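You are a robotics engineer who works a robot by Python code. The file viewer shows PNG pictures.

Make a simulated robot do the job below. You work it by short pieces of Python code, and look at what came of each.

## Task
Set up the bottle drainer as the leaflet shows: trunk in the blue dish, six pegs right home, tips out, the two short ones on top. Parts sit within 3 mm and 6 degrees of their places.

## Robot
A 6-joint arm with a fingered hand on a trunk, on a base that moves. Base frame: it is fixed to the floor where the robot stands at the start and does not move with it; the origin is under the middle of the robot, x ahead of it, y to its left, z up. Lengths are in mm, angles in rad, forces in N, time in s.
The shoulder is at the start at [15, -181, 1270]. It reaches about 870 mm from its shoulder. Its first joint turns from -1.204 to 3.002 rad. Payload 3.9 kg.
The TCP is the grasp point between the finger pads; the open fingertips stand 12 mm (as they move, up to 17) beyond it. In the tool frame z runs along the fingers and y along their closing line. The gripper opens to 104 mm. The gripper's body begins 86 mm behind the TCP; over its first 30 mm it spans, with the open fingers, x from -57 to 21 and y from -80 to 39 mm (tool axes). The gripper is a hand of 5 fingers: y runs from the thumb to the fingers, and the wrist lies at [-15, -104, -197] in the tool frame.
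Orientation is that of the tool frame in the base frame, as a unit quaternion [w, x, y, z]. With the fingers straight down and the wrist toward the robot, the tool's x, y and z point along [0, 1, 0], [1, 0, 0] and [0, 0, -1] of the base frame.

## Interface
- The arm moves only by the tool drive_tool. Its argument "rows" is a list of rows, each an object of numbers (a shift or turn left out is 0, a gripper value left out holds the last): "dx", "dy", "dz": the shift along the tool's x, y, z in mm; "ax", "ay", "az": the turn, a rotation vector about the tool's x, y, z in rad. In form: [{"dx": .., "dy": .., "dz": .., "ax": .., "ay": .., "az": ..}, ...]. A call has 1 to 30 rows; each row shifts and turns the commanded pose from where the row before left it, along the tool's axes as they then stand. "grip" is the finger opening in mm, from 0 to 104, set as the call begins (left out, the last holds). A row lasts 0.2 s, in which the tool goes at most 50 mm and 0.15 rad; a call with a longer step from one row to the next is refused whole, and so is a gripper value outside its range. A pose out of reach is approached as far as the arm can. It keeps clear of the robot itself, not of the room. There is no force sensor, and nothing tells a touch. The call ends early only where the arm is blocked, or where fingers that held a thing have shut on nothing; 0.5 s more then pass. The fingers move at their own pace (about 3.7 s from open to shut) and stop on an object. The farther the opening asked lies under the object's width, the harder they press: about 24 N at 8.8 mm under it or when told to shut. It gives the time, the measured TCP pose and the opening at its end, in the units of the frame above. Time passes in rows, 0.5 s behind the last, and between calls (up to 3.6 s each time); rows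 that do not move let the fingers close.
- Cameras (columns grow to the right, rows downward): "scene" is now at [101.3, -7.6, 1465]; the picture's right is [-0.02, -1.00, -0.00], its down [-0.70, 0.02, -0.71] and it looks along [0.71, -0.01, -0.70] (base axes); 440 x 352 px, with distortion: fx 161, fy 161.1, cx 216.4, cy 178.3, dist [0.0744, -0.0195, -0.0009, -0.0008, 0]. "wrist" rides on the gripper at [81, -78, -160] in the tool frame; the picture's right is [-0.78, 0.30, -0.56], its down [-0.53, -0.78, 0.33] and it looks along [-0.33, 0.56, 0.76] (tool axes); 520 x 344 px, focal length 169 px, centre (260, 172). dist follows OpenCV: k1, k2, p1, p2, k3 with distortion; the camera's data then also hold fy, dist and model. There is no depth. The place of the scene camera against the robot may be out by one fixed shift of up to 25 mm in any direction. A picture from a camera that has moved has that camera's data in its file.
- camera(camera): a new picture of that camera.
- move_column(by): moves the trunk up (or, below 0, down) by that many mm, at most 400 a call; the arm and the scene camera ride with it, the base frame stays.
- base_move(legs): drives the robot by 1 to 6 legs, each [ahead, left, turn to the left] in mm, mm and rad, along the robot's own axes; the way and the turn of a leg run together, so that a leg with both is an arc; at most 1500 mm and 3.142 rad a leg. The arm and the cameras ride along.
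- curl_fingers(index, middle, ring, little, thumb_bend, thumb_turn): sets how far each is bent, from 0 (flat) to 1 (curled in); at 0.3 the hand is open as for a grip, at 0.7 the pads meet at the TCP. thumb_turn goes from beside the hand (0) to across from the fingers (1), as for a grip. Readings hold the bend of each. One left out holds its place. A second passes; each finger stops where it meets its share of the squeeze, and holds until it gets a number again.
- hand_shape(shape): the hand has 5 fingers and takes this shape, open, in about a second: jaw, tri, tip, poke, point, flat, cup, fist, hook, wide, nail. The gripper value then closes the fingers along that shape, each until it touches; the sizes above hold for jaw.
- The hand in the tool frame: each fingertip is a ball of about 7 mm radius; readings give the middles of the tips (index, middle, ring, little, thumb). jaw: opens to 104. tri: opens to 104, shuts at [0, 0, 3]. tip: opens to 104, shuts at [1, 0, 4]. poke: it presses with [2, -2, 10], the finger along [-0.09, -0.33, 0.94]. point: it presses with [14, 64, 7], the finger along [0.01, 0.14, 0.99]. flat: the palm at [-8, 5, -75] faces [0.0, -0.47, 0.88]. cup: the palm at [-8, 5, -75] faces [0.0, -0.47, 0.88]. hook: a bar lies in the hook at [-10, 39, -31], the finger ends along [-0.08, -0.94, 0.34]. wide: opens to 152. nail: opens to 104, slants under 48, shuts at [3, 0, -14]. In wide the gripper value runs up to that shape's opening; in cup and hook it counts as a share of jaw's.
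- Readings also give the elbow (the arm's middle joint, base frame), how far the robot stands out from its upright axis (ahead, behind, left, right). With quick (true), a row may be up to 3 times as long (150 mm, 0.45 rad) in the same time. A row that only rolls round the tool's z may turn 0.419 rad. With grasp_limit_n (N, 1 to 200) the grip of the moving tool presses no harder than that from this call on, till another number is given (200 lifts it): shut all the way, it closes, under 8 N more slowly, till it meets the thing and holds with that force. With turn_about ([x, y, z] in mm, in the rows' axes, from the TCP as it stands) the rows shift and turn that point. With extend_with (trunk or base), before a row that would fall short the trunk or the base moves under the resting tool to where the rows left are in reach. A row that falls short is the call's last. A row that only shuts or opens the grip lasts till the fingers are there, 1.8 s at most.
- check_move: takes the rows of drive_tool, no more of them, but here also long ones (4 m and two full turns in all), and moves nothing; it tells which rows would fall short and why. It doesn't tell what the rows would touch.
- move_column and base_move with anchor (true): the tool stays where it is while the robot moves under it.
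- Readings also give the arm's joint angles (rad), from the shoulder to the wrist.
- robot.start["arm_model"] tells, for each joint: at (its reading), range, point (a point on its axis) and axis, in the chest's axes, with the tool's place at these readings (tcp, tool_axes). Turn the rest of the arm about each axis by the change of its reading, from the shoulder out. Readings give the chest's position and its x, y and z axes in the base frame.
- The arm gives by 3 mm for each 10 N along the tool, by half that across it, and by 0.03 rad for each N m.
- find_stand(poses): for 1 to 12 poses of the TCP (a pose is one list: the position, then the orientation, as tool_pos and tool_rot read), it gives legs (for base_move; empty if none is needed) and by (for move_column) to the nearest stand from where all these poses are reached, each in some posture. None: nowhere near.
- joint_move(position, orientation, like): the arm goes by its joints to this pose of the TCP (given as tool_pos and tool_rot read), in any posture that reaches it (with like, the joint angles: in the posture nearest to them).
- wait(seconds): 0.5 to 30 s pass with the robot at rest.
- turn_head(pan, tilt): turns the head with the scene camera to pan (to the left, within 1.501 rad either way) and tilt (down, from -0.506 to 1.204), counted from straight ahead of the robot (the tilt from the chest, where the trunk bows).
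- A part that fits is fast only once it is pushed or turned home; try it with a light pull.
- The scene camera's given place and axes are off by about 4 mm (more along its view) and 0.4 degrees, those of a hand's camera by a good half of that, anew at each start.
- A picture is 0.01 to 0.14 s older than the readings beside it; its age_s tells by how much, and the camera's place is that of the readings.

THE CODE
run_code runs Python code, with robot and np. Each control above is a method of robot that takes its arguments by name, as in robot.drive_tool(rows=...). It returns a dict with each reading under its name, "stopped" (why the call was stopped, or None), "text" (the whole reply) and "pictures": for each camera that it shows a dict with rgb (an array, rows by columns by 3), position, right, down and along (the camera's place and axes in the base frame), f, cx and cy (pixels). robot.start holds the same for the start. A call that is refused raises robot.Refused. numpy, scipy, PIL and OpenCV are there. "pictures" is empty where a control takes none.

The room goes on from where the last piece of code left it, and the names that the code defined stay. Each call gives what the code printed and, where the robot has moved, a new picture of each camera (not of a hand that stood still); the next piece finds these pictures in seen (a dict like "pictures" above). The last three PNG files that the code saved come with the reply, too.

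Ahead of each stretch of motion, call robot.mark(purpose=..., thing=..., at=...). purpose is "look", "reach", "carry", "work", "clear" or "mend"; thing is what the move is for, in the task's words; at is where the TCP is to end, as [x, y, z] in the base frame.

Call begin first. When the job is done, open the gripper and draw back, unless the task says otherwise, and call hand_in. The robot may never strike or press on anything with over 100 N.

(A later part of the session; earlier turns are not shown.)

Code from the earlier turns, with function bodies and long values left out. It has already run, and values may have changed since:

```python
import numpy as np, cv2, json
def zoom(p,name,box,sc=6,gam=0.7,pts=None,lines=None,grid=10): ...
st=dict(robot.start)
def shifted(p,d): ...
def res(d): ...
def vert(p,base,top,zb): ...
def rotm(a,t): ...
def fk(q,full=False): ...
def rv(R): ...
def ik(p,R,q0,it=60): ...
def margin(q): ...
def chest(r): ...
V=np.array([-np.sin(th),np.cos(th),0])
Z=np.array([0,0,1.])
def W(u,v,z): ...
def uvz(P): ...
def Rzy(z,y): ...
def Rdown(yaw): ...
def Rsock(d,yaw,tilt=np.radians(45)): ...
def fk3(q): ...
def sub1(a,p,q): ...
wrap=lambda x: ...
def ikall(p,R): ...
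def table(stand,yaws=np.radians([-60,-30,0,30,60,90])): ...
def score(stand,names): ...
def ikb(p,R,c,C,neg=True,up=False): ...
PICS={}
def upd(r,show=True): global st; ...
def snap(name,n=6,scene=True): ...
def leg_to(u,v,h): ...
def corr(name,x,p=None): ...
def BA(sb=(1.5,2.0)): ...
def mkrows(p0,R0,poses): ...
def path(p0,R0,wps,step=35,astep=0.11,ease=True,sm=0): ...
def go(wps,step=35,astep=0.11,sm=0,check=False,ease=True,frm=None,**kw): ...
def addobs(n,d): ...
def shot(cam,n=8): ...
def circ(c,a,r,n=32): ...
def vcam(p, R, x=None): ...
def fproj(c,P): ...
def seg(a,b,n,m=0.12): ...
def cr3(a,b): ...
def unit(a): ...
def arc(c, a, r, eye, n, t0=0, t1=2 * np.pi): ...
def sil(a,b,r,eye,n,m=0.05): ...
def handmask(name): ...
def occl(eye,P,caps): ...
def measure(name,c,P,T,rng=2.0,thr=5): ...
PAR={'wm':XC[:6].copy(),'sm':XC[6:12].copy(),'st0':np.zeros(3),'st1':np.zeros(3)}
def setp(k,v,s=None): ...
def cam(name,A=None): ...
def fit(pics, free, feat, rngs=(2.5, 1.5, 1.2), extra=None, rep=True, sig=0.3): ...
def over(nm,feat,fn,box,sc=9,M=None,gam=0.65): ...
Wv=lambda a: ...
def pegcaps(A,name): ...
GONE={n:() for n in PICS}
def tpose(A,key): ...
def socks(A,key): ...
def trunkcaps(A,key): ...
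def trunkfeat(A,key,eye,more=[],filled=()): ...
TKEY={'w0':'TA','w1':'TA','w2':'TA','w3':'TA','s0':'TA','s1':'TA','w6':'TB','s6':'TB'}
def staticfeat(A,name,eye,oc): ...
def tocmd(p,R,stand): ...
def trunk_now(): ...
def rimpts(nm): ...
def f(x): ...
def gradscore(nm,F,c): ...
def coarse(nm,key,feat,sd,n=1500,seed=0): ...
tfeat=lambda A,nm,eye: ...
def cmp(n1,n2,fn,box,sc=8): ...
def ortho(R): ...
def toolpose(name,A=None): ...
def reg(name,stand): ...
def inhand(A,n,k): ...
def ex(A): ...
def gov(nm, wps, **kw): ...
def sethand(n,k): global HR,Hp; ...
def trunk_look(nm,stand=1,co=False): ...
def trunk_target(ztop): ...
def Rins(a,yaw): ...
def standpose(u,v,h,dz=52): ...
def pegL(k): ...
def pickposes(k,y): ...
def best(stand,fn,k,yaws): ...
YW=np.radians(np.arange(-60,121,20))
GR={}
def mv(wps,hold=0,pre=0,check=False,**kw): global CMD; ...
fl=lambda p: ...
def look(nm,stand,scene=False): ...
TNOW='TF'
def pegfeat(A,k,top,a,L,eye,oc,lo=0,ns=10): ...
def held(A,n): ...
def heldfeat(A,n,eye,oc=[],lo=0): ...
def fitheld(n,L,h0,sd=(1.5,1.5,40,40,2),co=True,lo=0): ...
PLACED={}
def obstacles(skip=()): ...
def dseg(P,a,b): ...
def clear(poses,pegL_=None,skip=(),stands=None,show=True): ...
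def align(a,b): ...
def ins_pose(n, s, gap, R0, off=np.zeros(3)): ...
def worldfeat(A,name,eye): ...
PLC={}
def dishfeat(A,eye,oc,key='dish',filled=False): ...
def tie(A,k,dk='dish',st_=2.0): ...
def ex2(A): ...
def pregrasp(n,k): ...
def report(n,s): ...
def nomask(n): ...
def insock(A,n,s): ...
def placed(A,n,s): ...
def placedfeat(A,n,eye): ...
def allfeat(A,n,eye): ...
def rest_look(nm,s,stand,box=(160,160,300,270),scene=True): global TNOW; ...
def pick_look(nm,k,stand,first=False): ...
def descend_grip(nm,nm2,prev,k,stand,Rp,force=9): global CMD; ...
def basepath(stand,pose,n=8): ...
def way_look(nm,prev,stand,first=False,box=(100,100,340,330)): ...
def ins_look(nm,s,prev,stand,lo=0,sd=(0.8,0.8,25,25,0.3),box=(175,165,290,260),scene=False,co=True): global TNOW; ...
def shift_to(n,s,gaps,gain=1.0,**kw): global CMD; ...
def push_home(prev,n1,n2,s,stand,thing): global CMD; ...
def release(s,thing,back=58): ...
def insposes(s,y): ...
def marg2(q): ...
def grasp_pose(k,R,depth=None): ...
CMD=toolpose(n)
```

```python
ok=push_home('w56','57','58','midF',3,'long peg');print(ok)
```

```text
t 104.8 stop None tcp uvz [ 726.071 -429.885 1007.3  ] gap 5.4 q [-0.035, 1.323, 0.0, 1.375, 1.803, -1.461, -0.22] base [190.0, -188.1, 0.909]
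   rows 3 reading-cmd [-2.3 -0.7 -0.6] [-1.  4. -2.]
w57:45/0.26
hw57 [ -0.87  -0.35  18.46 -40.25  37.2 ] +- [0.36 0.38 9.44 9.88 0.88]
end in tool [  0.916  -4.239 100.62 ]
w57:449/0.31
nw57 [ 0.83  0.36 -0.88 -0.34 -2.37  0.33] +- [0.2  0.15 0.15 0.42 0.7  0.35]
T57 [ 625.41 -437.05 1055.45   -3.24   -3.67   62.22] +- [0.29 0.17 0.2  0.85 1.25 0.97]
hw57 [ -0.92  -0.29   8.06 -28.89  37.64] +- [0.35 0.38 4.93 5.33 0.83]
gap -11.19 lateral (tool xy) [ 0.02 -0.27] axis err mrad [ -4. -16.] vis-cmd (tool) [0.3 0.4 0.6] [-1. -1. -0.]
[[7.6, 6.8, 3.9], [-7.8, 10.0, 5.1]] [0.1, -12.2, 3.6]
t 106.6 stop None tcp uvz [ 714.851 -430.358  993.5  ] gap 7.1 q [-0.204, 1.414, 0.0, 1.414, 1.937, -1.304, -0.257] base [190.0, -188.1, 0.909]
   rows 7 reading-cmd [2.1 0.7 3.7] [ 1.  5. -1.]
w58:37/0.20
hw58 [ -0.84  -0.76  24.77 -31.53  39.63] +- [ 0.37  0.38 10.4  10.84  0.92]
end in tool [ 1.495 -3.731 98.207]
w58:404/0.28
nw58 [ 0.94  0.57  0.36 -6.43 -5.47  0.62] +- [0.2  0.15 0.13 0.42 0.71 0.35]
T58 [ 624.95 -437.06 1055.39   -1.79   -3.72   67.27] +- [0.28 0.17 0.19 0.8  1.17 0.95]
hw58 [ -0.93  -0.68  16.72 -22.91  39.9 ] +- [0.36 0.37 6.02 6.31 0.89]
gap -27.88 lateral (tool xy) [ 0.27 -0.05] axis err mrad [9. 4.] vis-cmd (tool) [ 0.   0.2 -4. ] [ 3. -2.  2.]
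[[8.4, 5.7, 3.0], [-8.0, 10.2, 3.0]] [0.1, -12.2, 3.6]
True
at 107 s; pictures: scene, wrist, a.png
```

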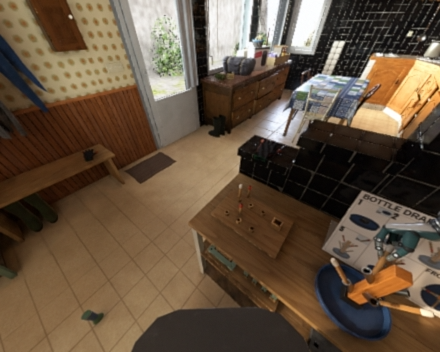

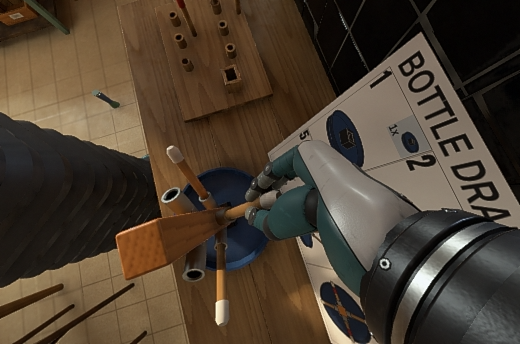

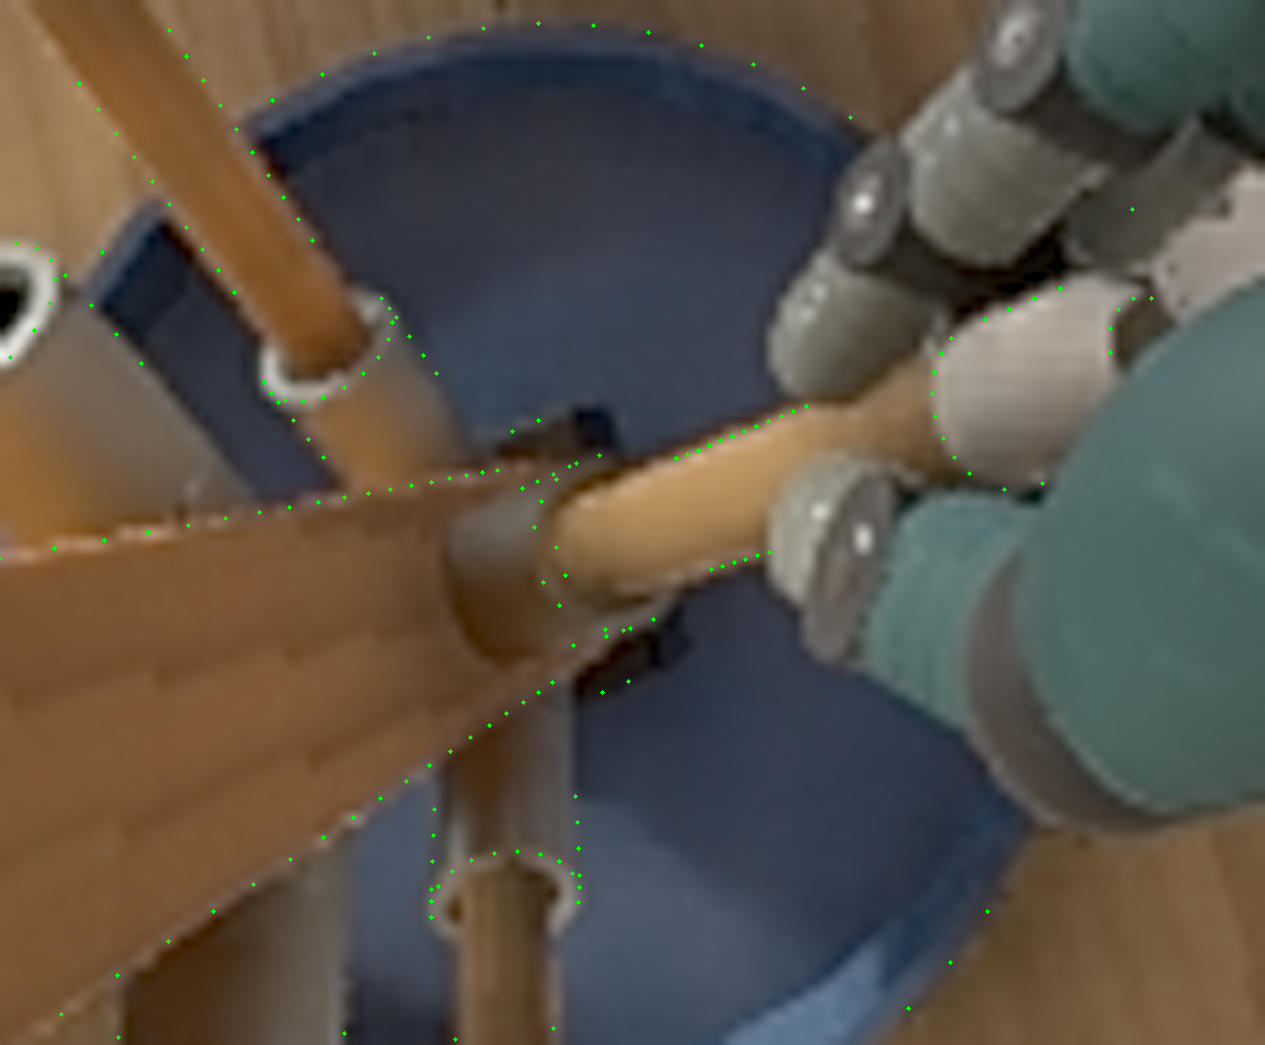

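```python
ax=socks(PAR,TNOW)['midF'][1]
clear([(CMD[0]+ax*d,CMD[1]) for d in (0,30,66)],None,skip=('midF',))
release('midF','long peg',62)
n=rest_look('59','midF',3)
```

```text
clear [((44, 0, 17), 'trunk'), ((59, 0, 17), 'topR'), ((67, 2, 6), 'leaf'), ((69, 0, 17), 'topL'), ((74, 2, 12), 'wall')] margins [0.22 0.28 0.34]
t 108.4 stop None tcp uvz [ 711.865 -431.995  991.3  ] gap 33.7 q [-0.208, 1.412, 0.0, 1.415, 1.939, -1.306, -0.257] base [190.0, -188.1, 0.909]
   rows 4 reading-cmd [-2.5 -1.1 -0.5] [-1. 10.  1.]
t 109.6 stop None tcp uvz [ 751.805 -428.794 1039.5  ] gap 33.7 q [0.204, 1.237, 0.0, 1.271, 1.676, -1.653, -0.216] base [190.0, -188.1, 0.909]
   rows 4 reading-cmd [-2.  -0.6 -0.1] [-0. 12.  0.]
w59:502/0.31
nw59 [-0.38 -0.3  -1.16 -0.97 -0.16 -0.84] +- [0.19 0.17 0.18 0.4  0.7  0.31]
T59 [ 625.56 -437.   1055.32   -2.09   -2.08   67.81] +- [0.26 0.19 0.22 0.86 1.12 0.98]
pmidF [21.29  0.85 -4.43] +- [1.86 1.36 9.68]
at 110 s; pictures: scene, wrist, a.png
```

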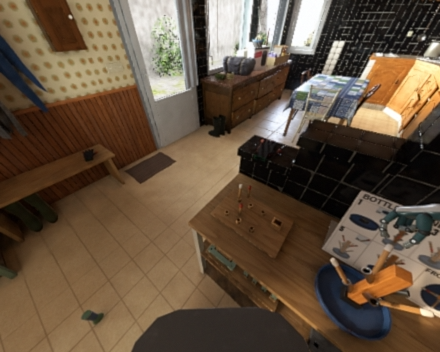

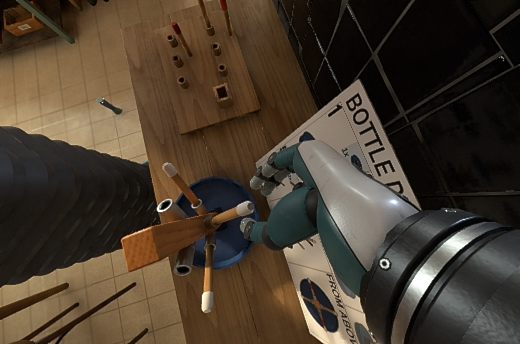

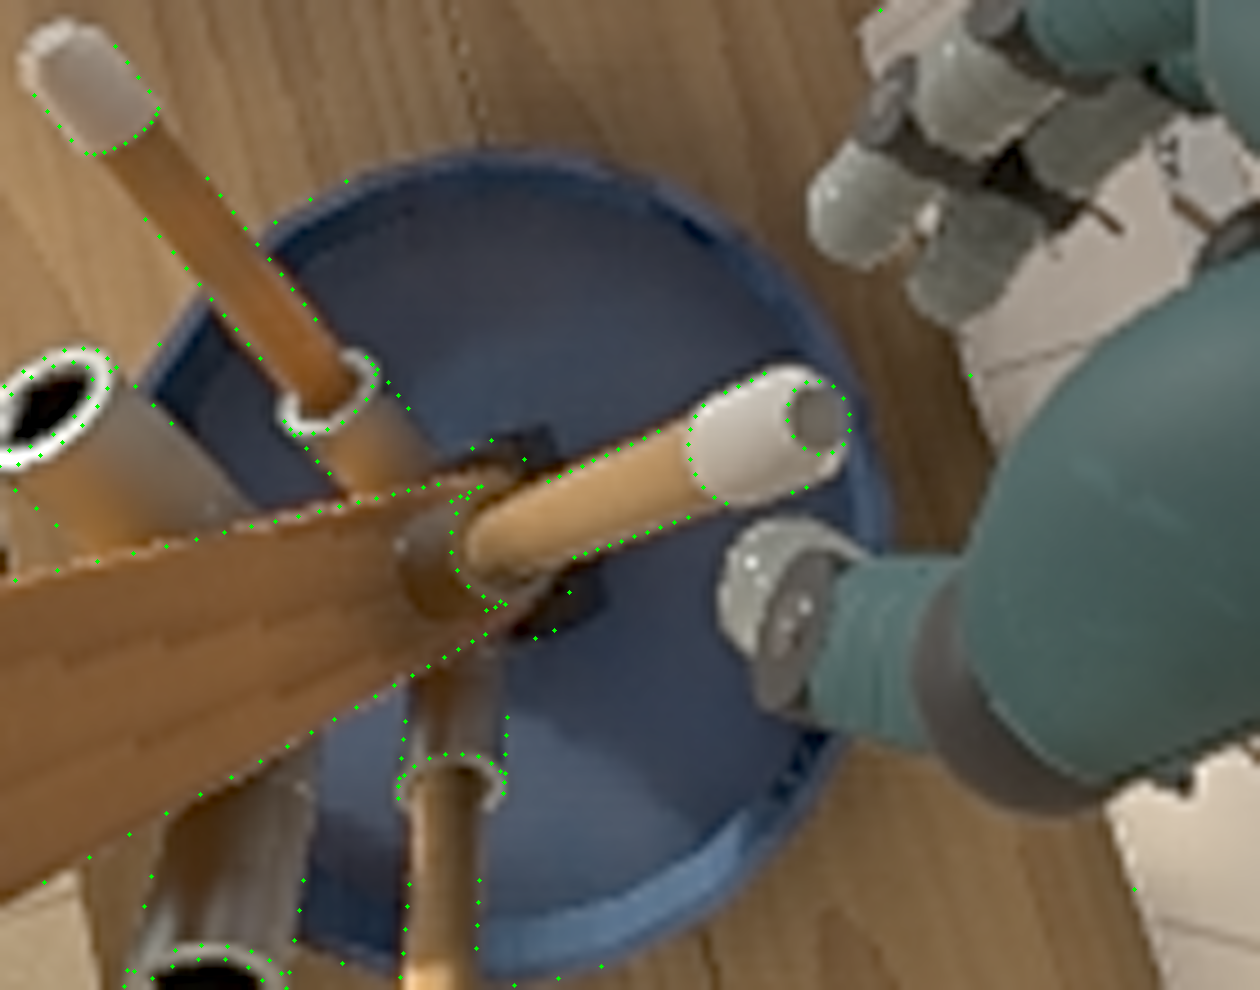

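```python
print({k:PAR[k] for k in PAR if k[0]=='p' or k in('sock','peg','cap','trunk','dish','wm')})
print([k for k in PAR if not any(c.isdigit() for c in k)])
for s in('lowL','lowR'): setp('p'+s,[29,0,15],[6,25,25])
M=fit(['w54','w55','w56','w57','w58','w59'],['plowL','plowR'],allfeat,rngs=(1.5,1.0,1.0),rep=2)
```

```text
{'wm': array([-1.569,  0.949,  0.8  ,  3.297,  1.292,  0.566]), 'dish': array([ 626.016, -437.478,  830.761,    4.225]), 'peg': array([  6.951,   8.241, 133.914,  93.617,  22.001,   5.472,   4.952]), 'plowL': array([28.931, -6.366, 39.365]), 'plowR': array([ 25.809, -18.541,  28.663]), 'pmidF': array([21.289,  0.846, -4.431])}
['wm', 'sm', 'dish', 'dishd', 'board', 'tab', 'col', 'leaf', 'peg', 'TA', 'TB', 'trd', 'TC', 'TF', 'bossh', 'plowL', 'plowR', 'pmidF']
w54:464/0.35 w55:486/0.30 w56:465/0.27 w57:457/0.29 w58:419/0.28 w59:506/0.30
plowL [ 27.82 -14.49  21.5 ] +- [ 0.65  4.83 10.21]
plowR [ 26.31  14.82 -10.99] +- [0.61 4.36 9.13]
at 110 s; pictures: none, as the robot has not moved
```

```python
names=[n for n in PICS if n in PLC and PLC[n]]
for n in names: print(n,uvz(cam(n,PAR)['position']).round(),PLC[n],TKEY[n])
print(PAR['trd'],PAR['sm'])
```

```text
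w35 [ 572. -121. 1026.] {'lowL': 104} T35
s35 [ 134.  109. 1513.] {'lowL': 104} T35
w36 [ 573.  142. 1112.] {'lowL': 104} T35
w37 [ 572.  139. 1058.] {'lowL': 104} T35
w38 [ 572.  139. 1057.] {'lowL': 104} T35
w39 [ 639. -277. 1237.] {'lowL': 104} T35
s39 [ 191. -191. 1512.] {'lowL': 104} T35
w40 [ 553. -608. 1160.] {'lowL': 104} T40
s40 [ 189. -193. 1513.] {'lowL': 104} T40
w41 [ 564. -606. 1146.] {'lowL': 104} T41
w42 [ 563. -595. 1135.] {'lowL': 104} T42
w43 [ 551. -591. 1134.] {'lowL': 104} T43
w44 [ 551. -590. 1129.] {'lowL': 104} T44
w45 [ 552. -584. 1121.] {'lowL': 104} T45
w46 [ 548. -568. 1108.] {'lowL': 104} T46
s46 [ 188. -193. 1513.] {'lowL': 104} T46
w47 [ 549. -572. 1111.] {'lowL': 104} T47
w48 [ 548. -569. 1108.] {'lowL': 104} T48
w49 [ 552. -609. 1159.] {'lowL': 104, 'lowR': 104} T49
s49 [ 189. -193. 1513.] {'lowL': 104, 'lowR': 104} T49
w50 [ 707. -153. 1258.] {'lowL': 104, 'lowR': 104} T49
s50 [ 216. -168. 1537.] {'lowL': 104, 'lowR': 104} T49
w51 [ 643.   13. 1114.] {'lowL': 104, 'lowR': 104} T49
w52 [ 641.   14. 1052.] {'lowL': 104, 'lowR': 104} T49
w53 [ 642.   12. 1052.] {'lowL': 104, 'lowR': 104} T49
w54 [ 756. -428. 1221.] {'lowL': 104, 'lowR': 104} T54
s54 [ 216. -171. 1537.] {'lowL': 104, 'lowR': 104} T54
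w55 [ 749. -425. 1212.] {'lowL': 104, 'lowR': 104} T55
w56 [ 744. -426. 1208.] {'lowL': 104, 'lowR': 104} T56
w57 [ 738. -425. 1201.] {'lowL': 104, 'lowR': 104} T57
w58 [ 724. -429. 1187.] {'lowL': 104, 'lowR': 104} T58
s58 [ 216. -170. 1537.] {'lowL': 104, 'lowR': 104} T58
w59 [ 763. -428. 1233.] {'lowL': 104, 'lowR': 104, 'midF': 104} T59
s59 [ 216. -171. 1537.] {'lowL': 104, 'lowR': 104, 'midF': 104} T59
[ 17.326 223.575  45.681  61.466 116.81  171.075  39.78   11.25    8.297
  -0.046] [-6.03   1.568 -6.525 -8.477  4.391  3.668]
at 110 s; pictures: none, as the robot has not moved
```

```python
for s in('lowL','lowR'): setp('p'+s,[29,0,15],[6,25,25])
M=fit(['w35','w39','w49','w50','w54','w59'],['plowL','plowR'],allfeat,rngs=(1.5,1.0,1.0),rep=2)
over('w50',allfeat,'a.png',(180,220,340,344),8,M)
over('w49',allfeat,'b.png',(100,120,300,300),6,M)
```

```text
w35:196/0.25 w39:465/0.18 w49:484/0.22 w50:332/0.21 w54:464/0.36 w59:506/0.30
plowL [29.03 -6.31 39.7 ] +- [0.09 0.43 0.71]
plowR [ 28.94 -10.33  38.04] +- [0.14 0.82 1.14]
at 110 s; pictures: a.png, b.png
```

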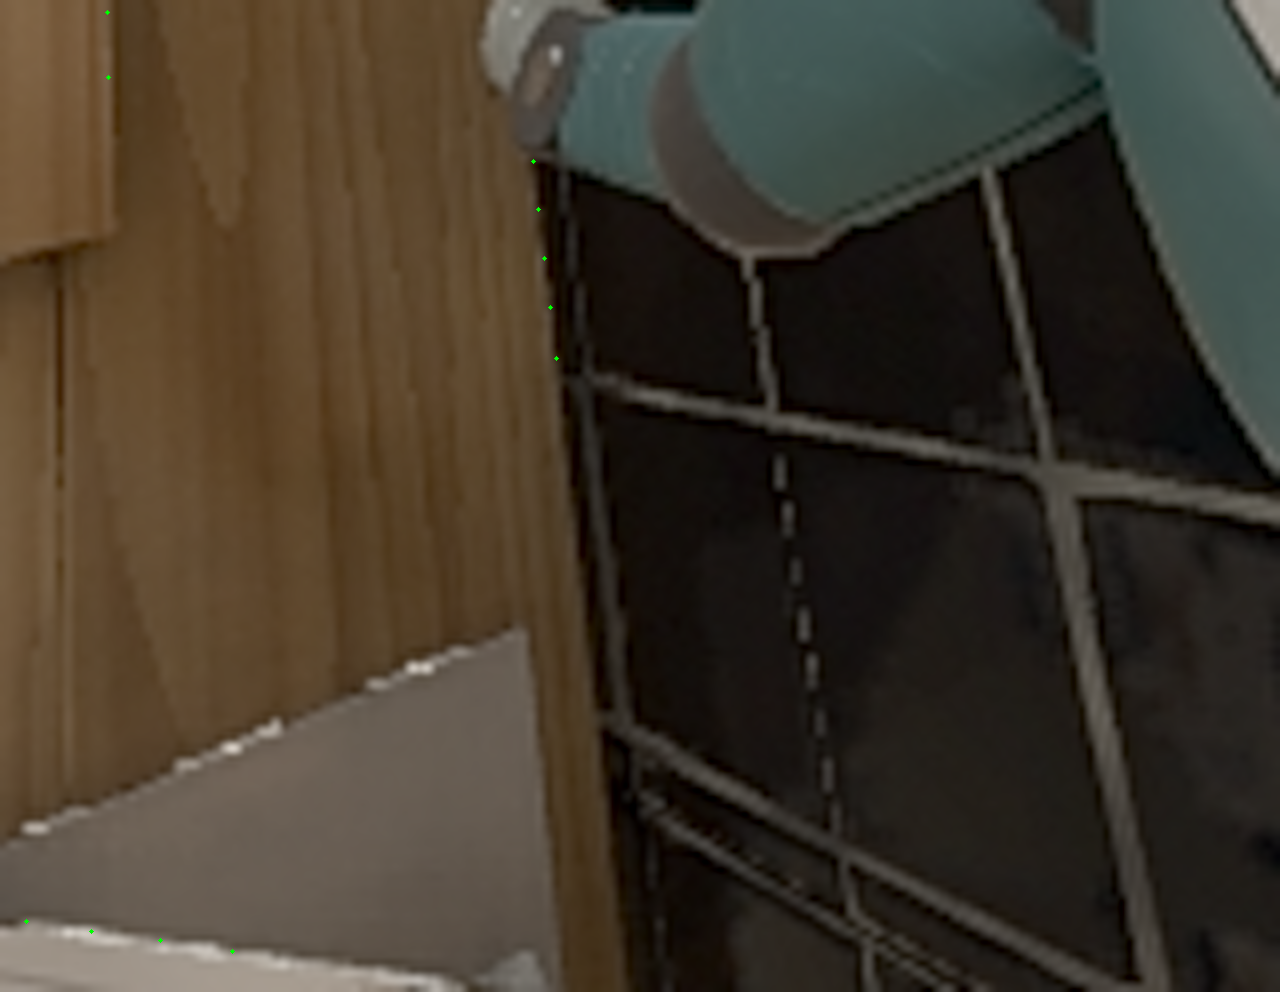

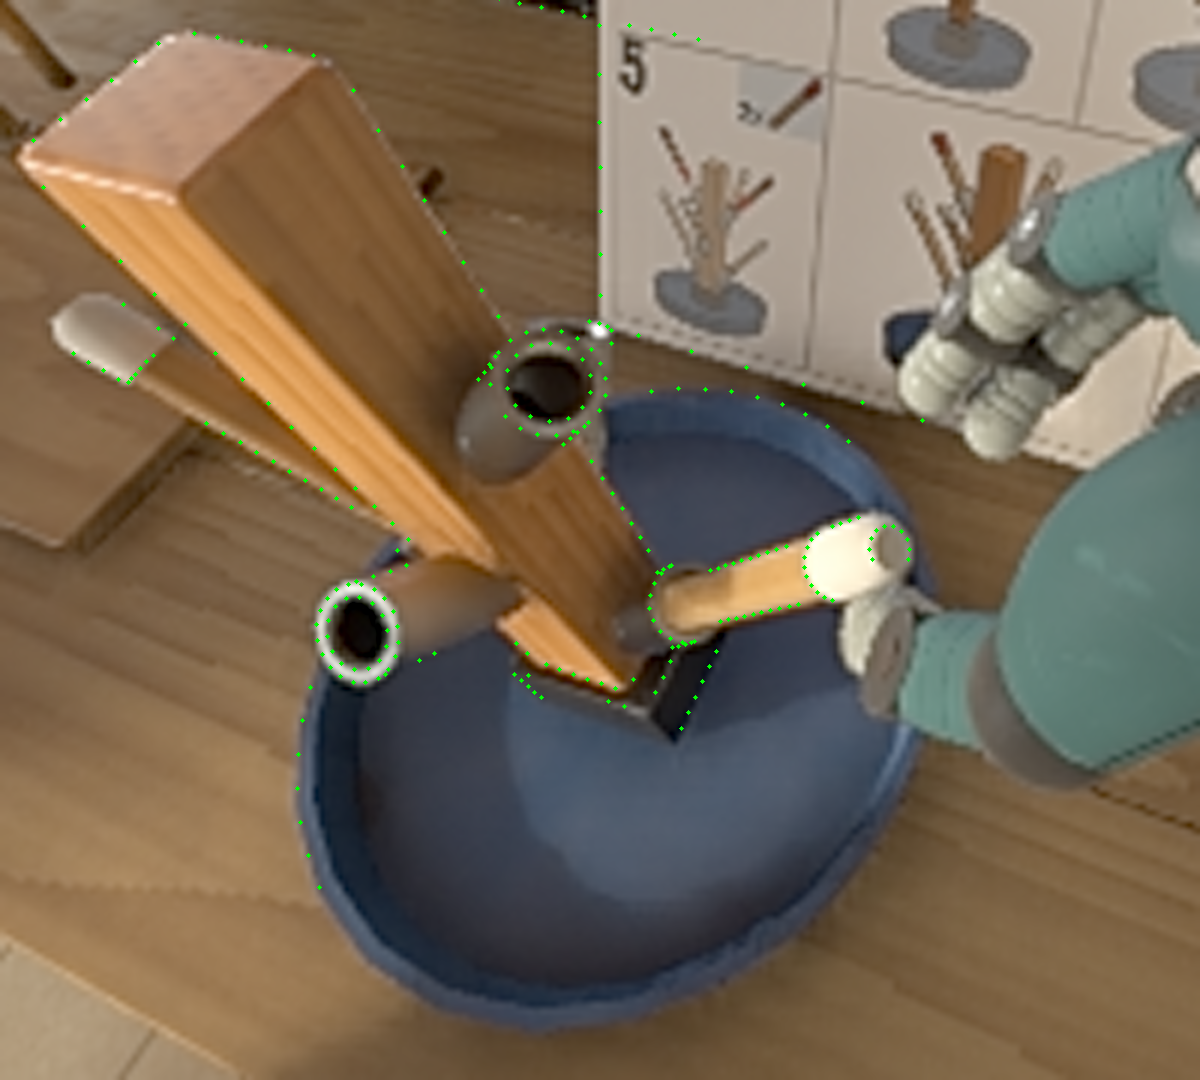

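```python
import time
k=list(GR)[:3];print(len(GR),[(a,GR[a]) for a in k])
print(uvz(chest(st)[0]),uvz(standpose(148.7,-222,0.708,77)[0]))
SK=socks(PAR,TNOW)
t0=time.time();print(best((135,-50,-0.3,77),insposes,'midN',YW),time.time()-t0,np.degrees(YW))
```

```text
720 [((-50, -300, -0.2), {'L1': (-1, 0), 'L2': (-1, 0), 'L3': (-1, 0), 'L4': (-1, 0), 'S1': (-1, 0), 'S2': (-1, 0), 'topL': (-0.18, 40), 'topR': (-0.08, -20), 'midF': (-1, 0), 'midN': (0.29, 80), 'lowL': (-1, 0), 'lowR': (-1, 0)}), ((-50, -300, -0.1), {'L1': (-1, 0), 'L2': (-1, 0), 'L3': (-1, 0), 'L4': (-1, 0), 'S1': (-1, 0), 'S2': (-1, 0), 'topL': (-0.11, 40), 'topR': (0.25, -20), 'midF': (-1, 0), 'midN': (0.41, 80), 'lowL': (-0.17, 20), 'lowR': (-1, 0)}), ((-50, -300, 0.0), {'L1': (-1, 0), 'L2': (-1, 0), 'L3': (-1, 0), 'L4': (-1, 0), 'S1': (-1, 0), 'S2': (-1, 0), 'topL': (0.03, 60), 'topR': (0.44, -20), 'midF': (-1, 0), 'midN': (0.48, 80), 'lowL': (-0.05, 40), 'lowR': (0.14, -20)})]
[ 127.879 -245.218 1344.4  ] [ 130.52  -241.512 1347.   ]
(0.6, 80) 0.04688906669616699 [-60. -40. -20.   0.  20.  40.  60.  80. 100. 120.]
at 110 s; pictures: none, as the robot has not moved
```

```python
G2={} if 'G2' not in globals() else G2
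t0=time.time()
for u in(145,100,50):
  for v in range(-300,251,50):
    for h in np.round(np.arange(-0.4,0.71,0.1),1):
        k=(u,v,float(h))
        if k in G2 or time.time()-t0>100: continue
        G2[k]={**{s:best(k+(77,),insposes,s,YW) for s in('midN','topL','topR')},**{p:best(k+(77,),pickposes,p,YW) for p in('L2','S1','S2')}}
print(len(G2),time.time()-t0)
def top(keys,n=6):
    r=sorted(G2,key=lambda k:-min(G2[k][a][0] for a in keys))[:n]
    print(keys)
    for k in r: print('   ',k,[G2[k][a] for a in keys])
for keys in(['midN','L2'],['midN'],['midN','S2'],['topR','S2'],['topL','S2'],['topL','S1'],['topR','S1'],['topL','topR'],['topL','topR','S1','S2'],['midN','topL','S2'],['topL','S1','S2']): top(keys)
```

```text
432 48.151865005493164
['midN', 'L2']
    (100, 200, -0.1) [(0.24, 20), (0.22, 40)]
    (145, 250, -0.2) [(0.25, 0), (0.2, 40)]
    (100, 150, -0.0) [(0.18, 80), (0.22, 40)]
    (100, 250, -0.1) [(0.16, -40), (0.25, 20)]
    (145, 150, -0.1) [(0.35, 100), (0.15, 60)]
    (145, 200, -0.2) [(0.36, 20), (0.15, 60)]
['midN']
    (100, 200, -0.4) [(0.87, -60)]
    (50, 0, -0.3) [(0.85, 40)]
    (100, 50, -0.4) [(0.83, 40)]
    (100, 100, -0.4) [(0.83, 0)]
    (100, 150, -0.4) [(0.82, -20)]
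    (50, 50, -0.3) [(0.82, 20)]
['midN', 'S2']
    (50, 250, -0.1) [(0.44, -40), (0.36, 20)]
    (100, 250, -0.2) [(0.46, -40), (0.32, 40)]
    (50, 200, -0.1) [(0.41, -20), (0.32, 40)]
    (50, 150, -0.0) [(0.28, 40), (0.33, 40)]
    (100, 150, -0.1) [(0.32, 40), (0.26, 60)]
    (100, 200, -0.2) [(0.49, 0), (0.26, 60)]
['topR', 'S2']
    (50, -50, 0.3) [(0.39, -60), (0.31, 60)]
    (100, 0, 0.2) [(0.42, -60), (0.3, 80)]
    (50, -100, 0.4) [(0.28, 20), (0.33, 60)]
    (145, 0, 0.2) [(0.28, 0), (0.27, 80)]
    (145, 50, 0.2) [(0.27, -60), (0.34, 60)]
    (145, 50, 0.1) [(0.36, -60), (0.25, 80)]
['topL', 'S2']
    (50, 250, 0.2) [(0.61, -40), (0.67, 20)]
    (50, 250, 0.1) [(0.71, -20), (0.6, 40)]
    (100, 250, 0.1) [(0.6, -40), (0.59, 20)]
    (50, 200, 0.2) [(0.56, -20), (0.62, 40)]
    (50, 150, 0.2) [(0.56, 0), (0.54, 40)]
    (50, 200, 0.1) [(0.69, 0), (0.53, 40)]
['topL', 'S1']
    (145, 250, 0.1) [(0.45, -40), (0.51, 20)]
    (145, 200, 0.1) [(0.43, -40), (0.42, 20)]
    (100, 250, 0.2) [(0.39, -60), (0.38, 0)]
    (145, 250, -0.0) [(0.6, -40), (0.35, 20)]
    (100, 200, 0.2) [(0.43, -40), (0.35, 0)]
    (145, 150, 0.1) [(0.4, 60), (0.32, 20)]
['topR', 'S1']
    (145, 50, 0.2) [(0.27, -60), (0.31, 40)]
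    (145, 0, 0.2) [(0.28, 0), (0.16, 20)]
    (100, 50, 0.3) [(0.15, -60), (0.16, 0)]
    (145, -100, 0.4) [(0.18, 60), (0.14, 20)]
    (145, 50, 0.1) [(0.36, -60), (0.14, 20)]
    (145, -100, 0.6) [(0.05, 60), (0.46, 40)]
['topL', 'topR']
    (50, -50, 0.2) [(0.42, -20), (0.52, -40)]
    (100, 0, 0.1) [(0.4, -40), (0.44, -40)]
    (50, -50, 0.1) [(0.4, 0), (0.41, -40)]
    (100, 0, 0.2) [(0.37, -40), (0.42, -60)]
    (145, 50, 0.1) [(0.4, -60), (0.36, -60)]
    (100, -50, 0.2) [(0.36, -40), (0.38, -60)]
['topL', 'topR', 'S1', 'S2']
    (145, 50, 0.2) [(0.35, 60), (0.27, -60), (0.31, 40), (0.34, 60)]
    (145, 0, 0.2) [(0.33, -60), (0.28, 0), (0.16, 20), (0.27, 80)]
    (100, 50, 0.3) [(0.25, 0), (0.15, -60), (0.16, 0), (0.46, 60)]
    (145, -100, 0.4) [(0.19, -60), (0.18, 60), (0.14, 20), (0.28, 80)]
    (145, 50, 0.1) [(0.4, -60), (0.36, -60), (0.14, 20), (0.25, 80)]
    (145, -150, 0.6) [(0.02, -40), (0.01, 100), (0.27, 20), (0.41, 80)]
['midN', 'topL', 'S2']
    (50, 250, -0.1) [(0.44, -40), (0.73, -20), (0.36, 20)]
    (100, 250, -0.2) [(0.46, -40), (0.77, -20), (0.32, 40)]
    (50, 200, -0.1) [(0.41, -20), (0.74, -20), (0.32, 40)]
    (50, 150, -0.0) [(0.28, 40), (0.64, -40), (0.33, 40)]
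    (100, 150, -0.1) [(0.32, 40), (0.62, -20), (0.26, 60)]
    (100, 200, -0.2) [(0.49, 0), (0.67, -20), (0.26, 60)]
['topL', 'S1', 'S2']
    (145, 250, 0.1) [(0.45, -40), (0.51, 20), (0.56, 20)]
    (145, 200, 0.1) [(0.43, -40), (0.42, 20), (0.48, 40)]
    (100, 250, 0.2) [(0.39, -60), (0.38, 0), (0.64, 20)]
    (145, 250, -0.0) [(0.6, -40), (0.35, 20), (0.49, 20)]
    (100, 200, 0.2) [(0.43, -40), (0.35, 0), (0.58, 20)]
    (145, 150, 0.1) [(0.4, 60), (0.32, 20), (0.42, 40)]
at 110 s; pictures: none, as the robot has not moved
```

```python
def table(stand,s,yaws=range(-80,141,20),placed_=None):
    global PLACED
    keep=dict(PLACED);PLACED.update(placed_ or {});o=[]
    for y in yaws:
        P=(insposes if s in SK else pickposes)(s,np.radians(y));sp=standpose(*stand)
        c,m=clear(P,None,skip=(s,),stands=[sp]*2,show=False);o.append('%d:%d/%.2f'%(y,c,m))
    PLACED.clear();PLACED.update(keep);print(stand,s,'  '.join(o))
table((148.7,-222,0.708,75),'L2')
for sd_ in[(145,50,-0.3,77),(135,-50,-0.3,77),(145,0,-0.3,77),(100,150,-0.1,77),(100,100,-0.2,77)]: table(sd_,'midN')
pl={'midN':104}
for sd_ in[(145,50,0.2,77),(135,40,0.22,77),(100,150,-0.1,77)]:
    for s in('topL','topR','S1','S2'): table(sd_,s,placed_=pl)
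print('yaw now',np.degrees(rv(Rins(SK['midF'][1],0).T@CMD[1])))
```

```text
(148.7, -222, 0.708, 75) L2 -80:31/-1.00  -60:27/-1.00  -40:27/-1.00  -20:28/-1.00  0:27/0.17  20:29/0.22  40:34/0.29  60:41/0.36  80:46/0.08  100:39/-1.00  120:33/-1.00  140:29/-1.00
(145, 50, -0.3, 77) midN -80:51/0.24  -60:45/0.26  -40:42/0.33  -20:40/0.43  0:42/0.42  20:40/0.45  40:41/0.51  60:44/0.57  80:49/0.59  100:54/0.36  120:53/0.17  140:48/0.01
(135, -50, -0.3, 77) midN -80:51/0.08  -60:45/0.08  -40:42/0.12  -20:40/0.19  0:42/0.28  20:40/0.38  40:41/0.47  60:44/0.55  80:49/0.60  100:54/0.41  120:53/0.16  140:48/-0.06
(145, 0, -0.3, 77) midN -80:51/0.13  -60:45/0.15  -40:42/0.21  -20:40/0.29  0:42/0.39  20:40/0.47  40:41/0.50  60:44/0.57  80:49/0.64  100:54/0.41  120:53/0.19  140:48/0.00
(100, 150, -0.1, 77) midN -80:51/-1.00  -60:45/-1.00  -40:42/-1.00  -20:40/-1.00  0:42/-1.00  20:40/-0.25  40:41/0.32  60:44/0.24  80:49/-0.08  100:54/-1.00  120:53/0.05  140:48/-0.09
(100, 100, -0.2, 77) midN -80:51/0.42  -60:45/0.45  -40:42/0.39  -20:40/0.35  0:42/0.11  20:40/0.43  40:41/0.49  60:44/0.56  80:49/0.47  100:54/0.33  120:53/0.17  140:48/0.05
(145, 50, 0.2, 77) topL -80:16/0.16  -60:15/0.24  -40:17/0.24  -20:21/0.17  0:27/0.15  20:32/0.10  40:26/-1.00  60:21/0.35  80:17/0.06  100:17/-0.24  120:19/-0.48  140:24/-0.64
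(145, 50, 0.2, 77) topR -80:17/0.24  -60:19/0.27  -40:24/0.21  -20:29/0.16  0:29/-1.00  20:23/-1.00  40:18/-1.00  60:15/-1.00  80:15/-1.00  100:16/-1.00  120:15/-1.00  140:17/-1.00
(145, 50, 0.2, 77) S1 -80:14/-1.00  -60:9/-1.00  -40:-1/-1.00  -20:-6/0.11  0:1/0.17  20:15/0.24  40:30/0.31  60:34/-1.00  80:32/-1.00  100:23/-1.00  120:10/-1.00  140:2/-1.00
(145, 50, 0.2, 77) S2 -80:52/-0.06  -60:52/-0.10  -40:52/-0.10  -20:52/-0.06  0:45/0.02  20:38/0.14  40:38/0.25  60:36/0.34  80:34/0.27  100:28/0.14  120:33/0.01  140:41/-1.00
(135, 40, 0.22, 77) topL -80:16/0.15  -60:15/0.23  -40:17/0.24  -20:21/0.18  0:27/0.17  20:32/0.20  40:26/0.17  60:21/0.33  80:17/0.04  100:17/-0.24  120:19/-0.48  140:24/-0.64
(135, 40, 0.22, 77) topR -80:17/0.24  -60:19/0.25  -40:24/0.18  -20:29/0.23  0:29/-1.00  20:23/-1.00  40:18/-1.00  60:15/-1.00  80:15/-1.00  100:16/-1.00  120:15/-1.00  140:17/-1.00
(135, 40, 0.22, 77) S1 -80:14/-1.00  -60:9/-1.00  -40:-1/-1.00  -20:-6/0.13  0:1/0.18  20:15/0.25  40:30/0.20  60:34/-1.00  80:32/-1.00  100:23/-1.00  120:10/-1.00  140:2/-1.00
(135, 40, 0.22, 77) S2 -80:52/-0.03  -60:52/-0.07  -40:52/-0.08  -20:52/-0.04  0:45/0.04  20:38/0.15  40:38/0.26  60:36/0.34  80:34/0.29  100:28/0.16  120:33/0.04  140:41/-1.00
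(100, 150, -0.1, 77) topL -80:16/0.46  -60:15/0.51  -40:17/0.60  -20:21/0.62  0:27/0.55  20:32/0.44  40:26/0.30  60:21/0.14  80:17/-0.01  100:17/-0.11  120:19/-1.00  140:24/-1.00
(100, 150, -0.1, 77) topR -80:17/-1.00  -60:19/-1.00  -40:24/-1.00  -20:29/-1.00  0:29/-1.00  20:23/-1.00  40:18/-1.00  60:15/-1.00  80:15/-1.00  100:16/-1.00  120:15/-1.00  140:17/-1.00
(100, 150, -0.1, 77) S1 -80:14/-1.00  -60:9/-1.00  -40:-1/-1.00  -20:-6/-1.00  0:1/-1.00  20:15/-1.00  40:30/-1.00  60:34/-1.00  80:32/-1.00  100:23/-1.00  120:10/-1.00  140:2/-1.00
(100, 150, -0.1, 77) S2 -80:52/-0.09  -60:52/-0.11  -40:52/-0.10  -20:52/-0.05  0:45/0.03  20:38/0.13  40:38/0.21  60:36/0.26  80:34/0.10  100:28/-1.00  120:33/-1.00  140:41/-1.00
yaw now [ -1.89    0.378 -48.289]
at 110 s; pictures: none, as the robot has not moved
```

```python
CMD=toolpose('w59');Rp=Rdown(np.radians(58));g=grasp_pose('L2',Rp);print(uvz(g[0]))
def slerp(R0,R1,f): return cv2.Rodrigues(rv(R1@R0.T)*f)[0]@R0
wps=[(W(752,-360,1065),slerp(CMD[1],Rp,0.12)),(W(745,-130,1060),slerp(CMD[1],Rp,0.6)),(g[0]+Z*115-V*20,Rp),(g[0]+Z*58,Rp)]
P=path(*CMD,wps);clear(P);mv(wps,check=True)
```

```text
[750.339 115.147 893.808]
clear [((18, 17, 16), 'L2'), ((22, 0, 17), 'pmidF'), ((54, 6, 23), 'trunk'), ((71, 17, 16), 'S1'), ((72, 0, 6), 'leaf')] margins [0.36 0.37 0.38 0.37 0.35 0.31 0.27 0.24 0.21 0.21 0.23 0.26 0.32 0.38
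 0.42 0.37 0.36 0.35]
18 every row is in reach
at 110 s; pictures: scene, wrist
```

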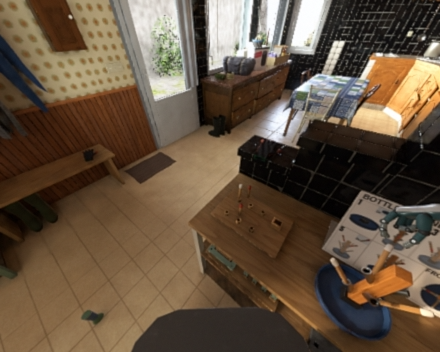

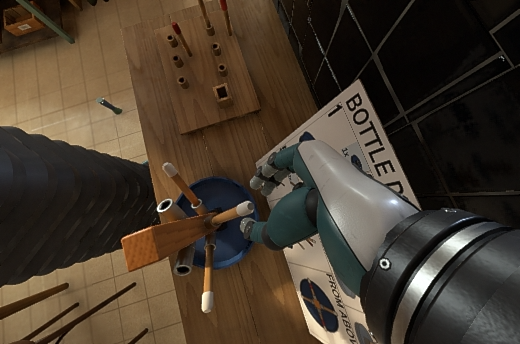

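```python
robot.mark(purpose='reach',thing='long peg',at=fl(g[0]))
mv(wps,sm=0.5,hold=1)
n=pick_look('60','L2',3)
```

```text
t 113.8 stop None tcp uvz [752.422 117.959 951.7  ] gap 33.7 q [0.838, -0.113, 0.0, 0.869, 0.079, -1.08, -0.26] base [190.0, -188.1, 0.909]
   rows 19 reading-cmd [ 2.1  2.8 -0.1] [-2.  0. -0.]
w60:168/0.19
nw60 [-0.42  1.74 -0.18  0.61 -0.38 -0.81] +- [0.09 0.1  0.16 0.82 0.7  0.75]
peg in tool [-0.373 -3.491 55.618] [-0.006 -0.002 -1.   ] vis-cmd [ 2.2  3.4 -0.4] [[8.8, 23.7, 3.9], [-9.8, 24.0, 3.6], [-25.4, -7.3, -55.4], [-35.5, -8.3, -62.7], [-0.4, -24.4, 2.7]]
at 114 s; pictures: scene, wrist, a.png
```

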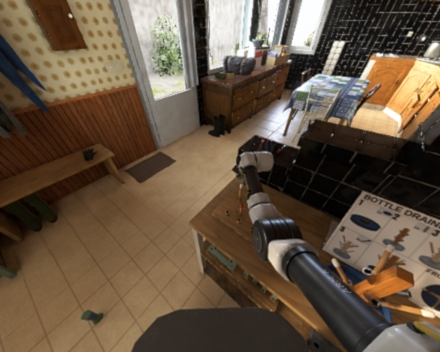

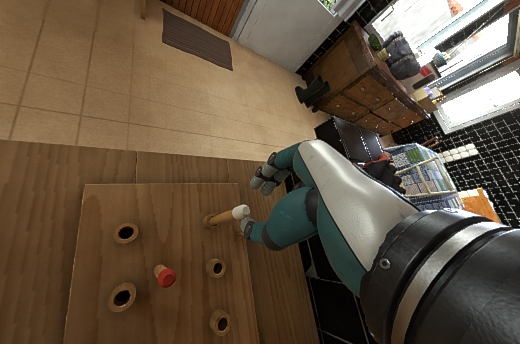

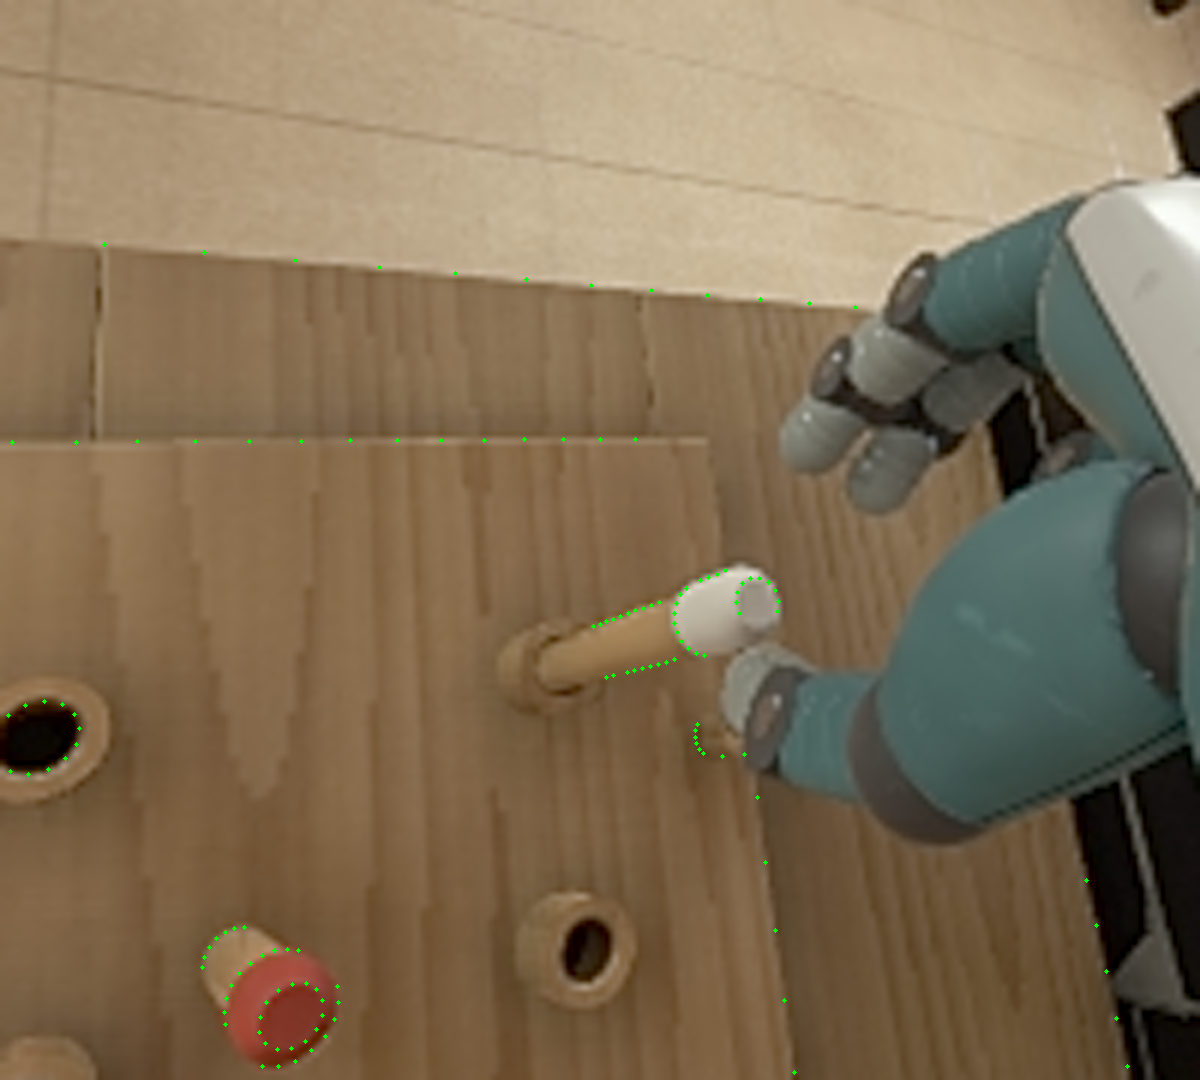

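```python
n=descend_grip('61','62','w60','L2',3,Rp,force=11)
d0=pregrasp(n,'L2');GONE_NOW=('L4','L1','L3','L2');GONE[n]=GONE_NOW
M=fitheld(n,pegL('L2'),[-1,0.4,0,0,d0],sd=(2,2,30,30,0.4),lo=40);over(n,allfeat,'a.png',(190,160,300,250),10)
```

```text
t 115.0 stop None tcp uvz [748.778 113.088 894.1  ] gap 26.4 q [0.833, -0.103, 0.0, 0.693, 0.099, -0.901, -0.288] base [190.0, -188.1, 0.909]
   rows 5 reading-cmd [-1.6 -2.1  0.3] [-2.  0. -0.]
w61:128/0.24
nw61 [ 0.5   1.72  1.13 -2.37  0.4   0.17] +- [0.1  0.1  0.17 0.96 0.8  0.83]
peg in tool [-0.909  2.274 -0.352] [-0.005 -0.004 -1.   ] vis-cmd [-1.2 -1.4  1.7] [[8.1, 21.3, 3.8], [-9.0, 18.9, 2.7], [-25.4, -7.3, -55.4], [-35.5, -8.3, -62.7], [0.0, -20.1, 3.2]]
t 115.6 stop None tcp uvz [750.055 113.849 894.3  ] gap 26.6 q [0.843, -0.103, 0.0, 0.672, 0.101, -0.892, -0.288] base [190.0, -188.1, 0.909]
   rows 1 reading-cmd [-0.3 -1.3 -1.2] [ 3. -0.  0.]
t 117.1 stop None tcp uvz [750.233 114.221 894.1  ] gap 4.6 q [0.845, -0.103, 0.0, 0.668, 0.101, -0.888, -0.288] base [190.0, -188.1, 0.909]
w62:149/0.18
nw62 [ 0.93  1.58  0.14 -1.25 -1.17 -1.  ] +- [0.07 0.08 0.14 0.78 0.64 0.81]
peg in tool [ 0.077 -0.195 -2.243] [-0.006 -0.001 -1.   ] vis-cmd [ 0.9  0.1 -1.9] [[8.6, 6.8, 3.6], [-8.2, 10.7, 4.3], [-24.7, -5.9, -61.1], [-36.3, -7.4, -66.7], [1.0, -10.5, 2.6]]
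pre-grasp top in tool [ -0.1    -0.235 -32.242] [-0.006 -0.001 -1.   ]
w62:32/0.19
hw62 [ -0.75   1.76  10.07 -32.09  36.39] +- [ 0.35  0.39  9.73 11.27  0.39]
end in tool [  0.228  -1.365 101.468]
at 117 s; pictures: scene, wrist, a.png
```

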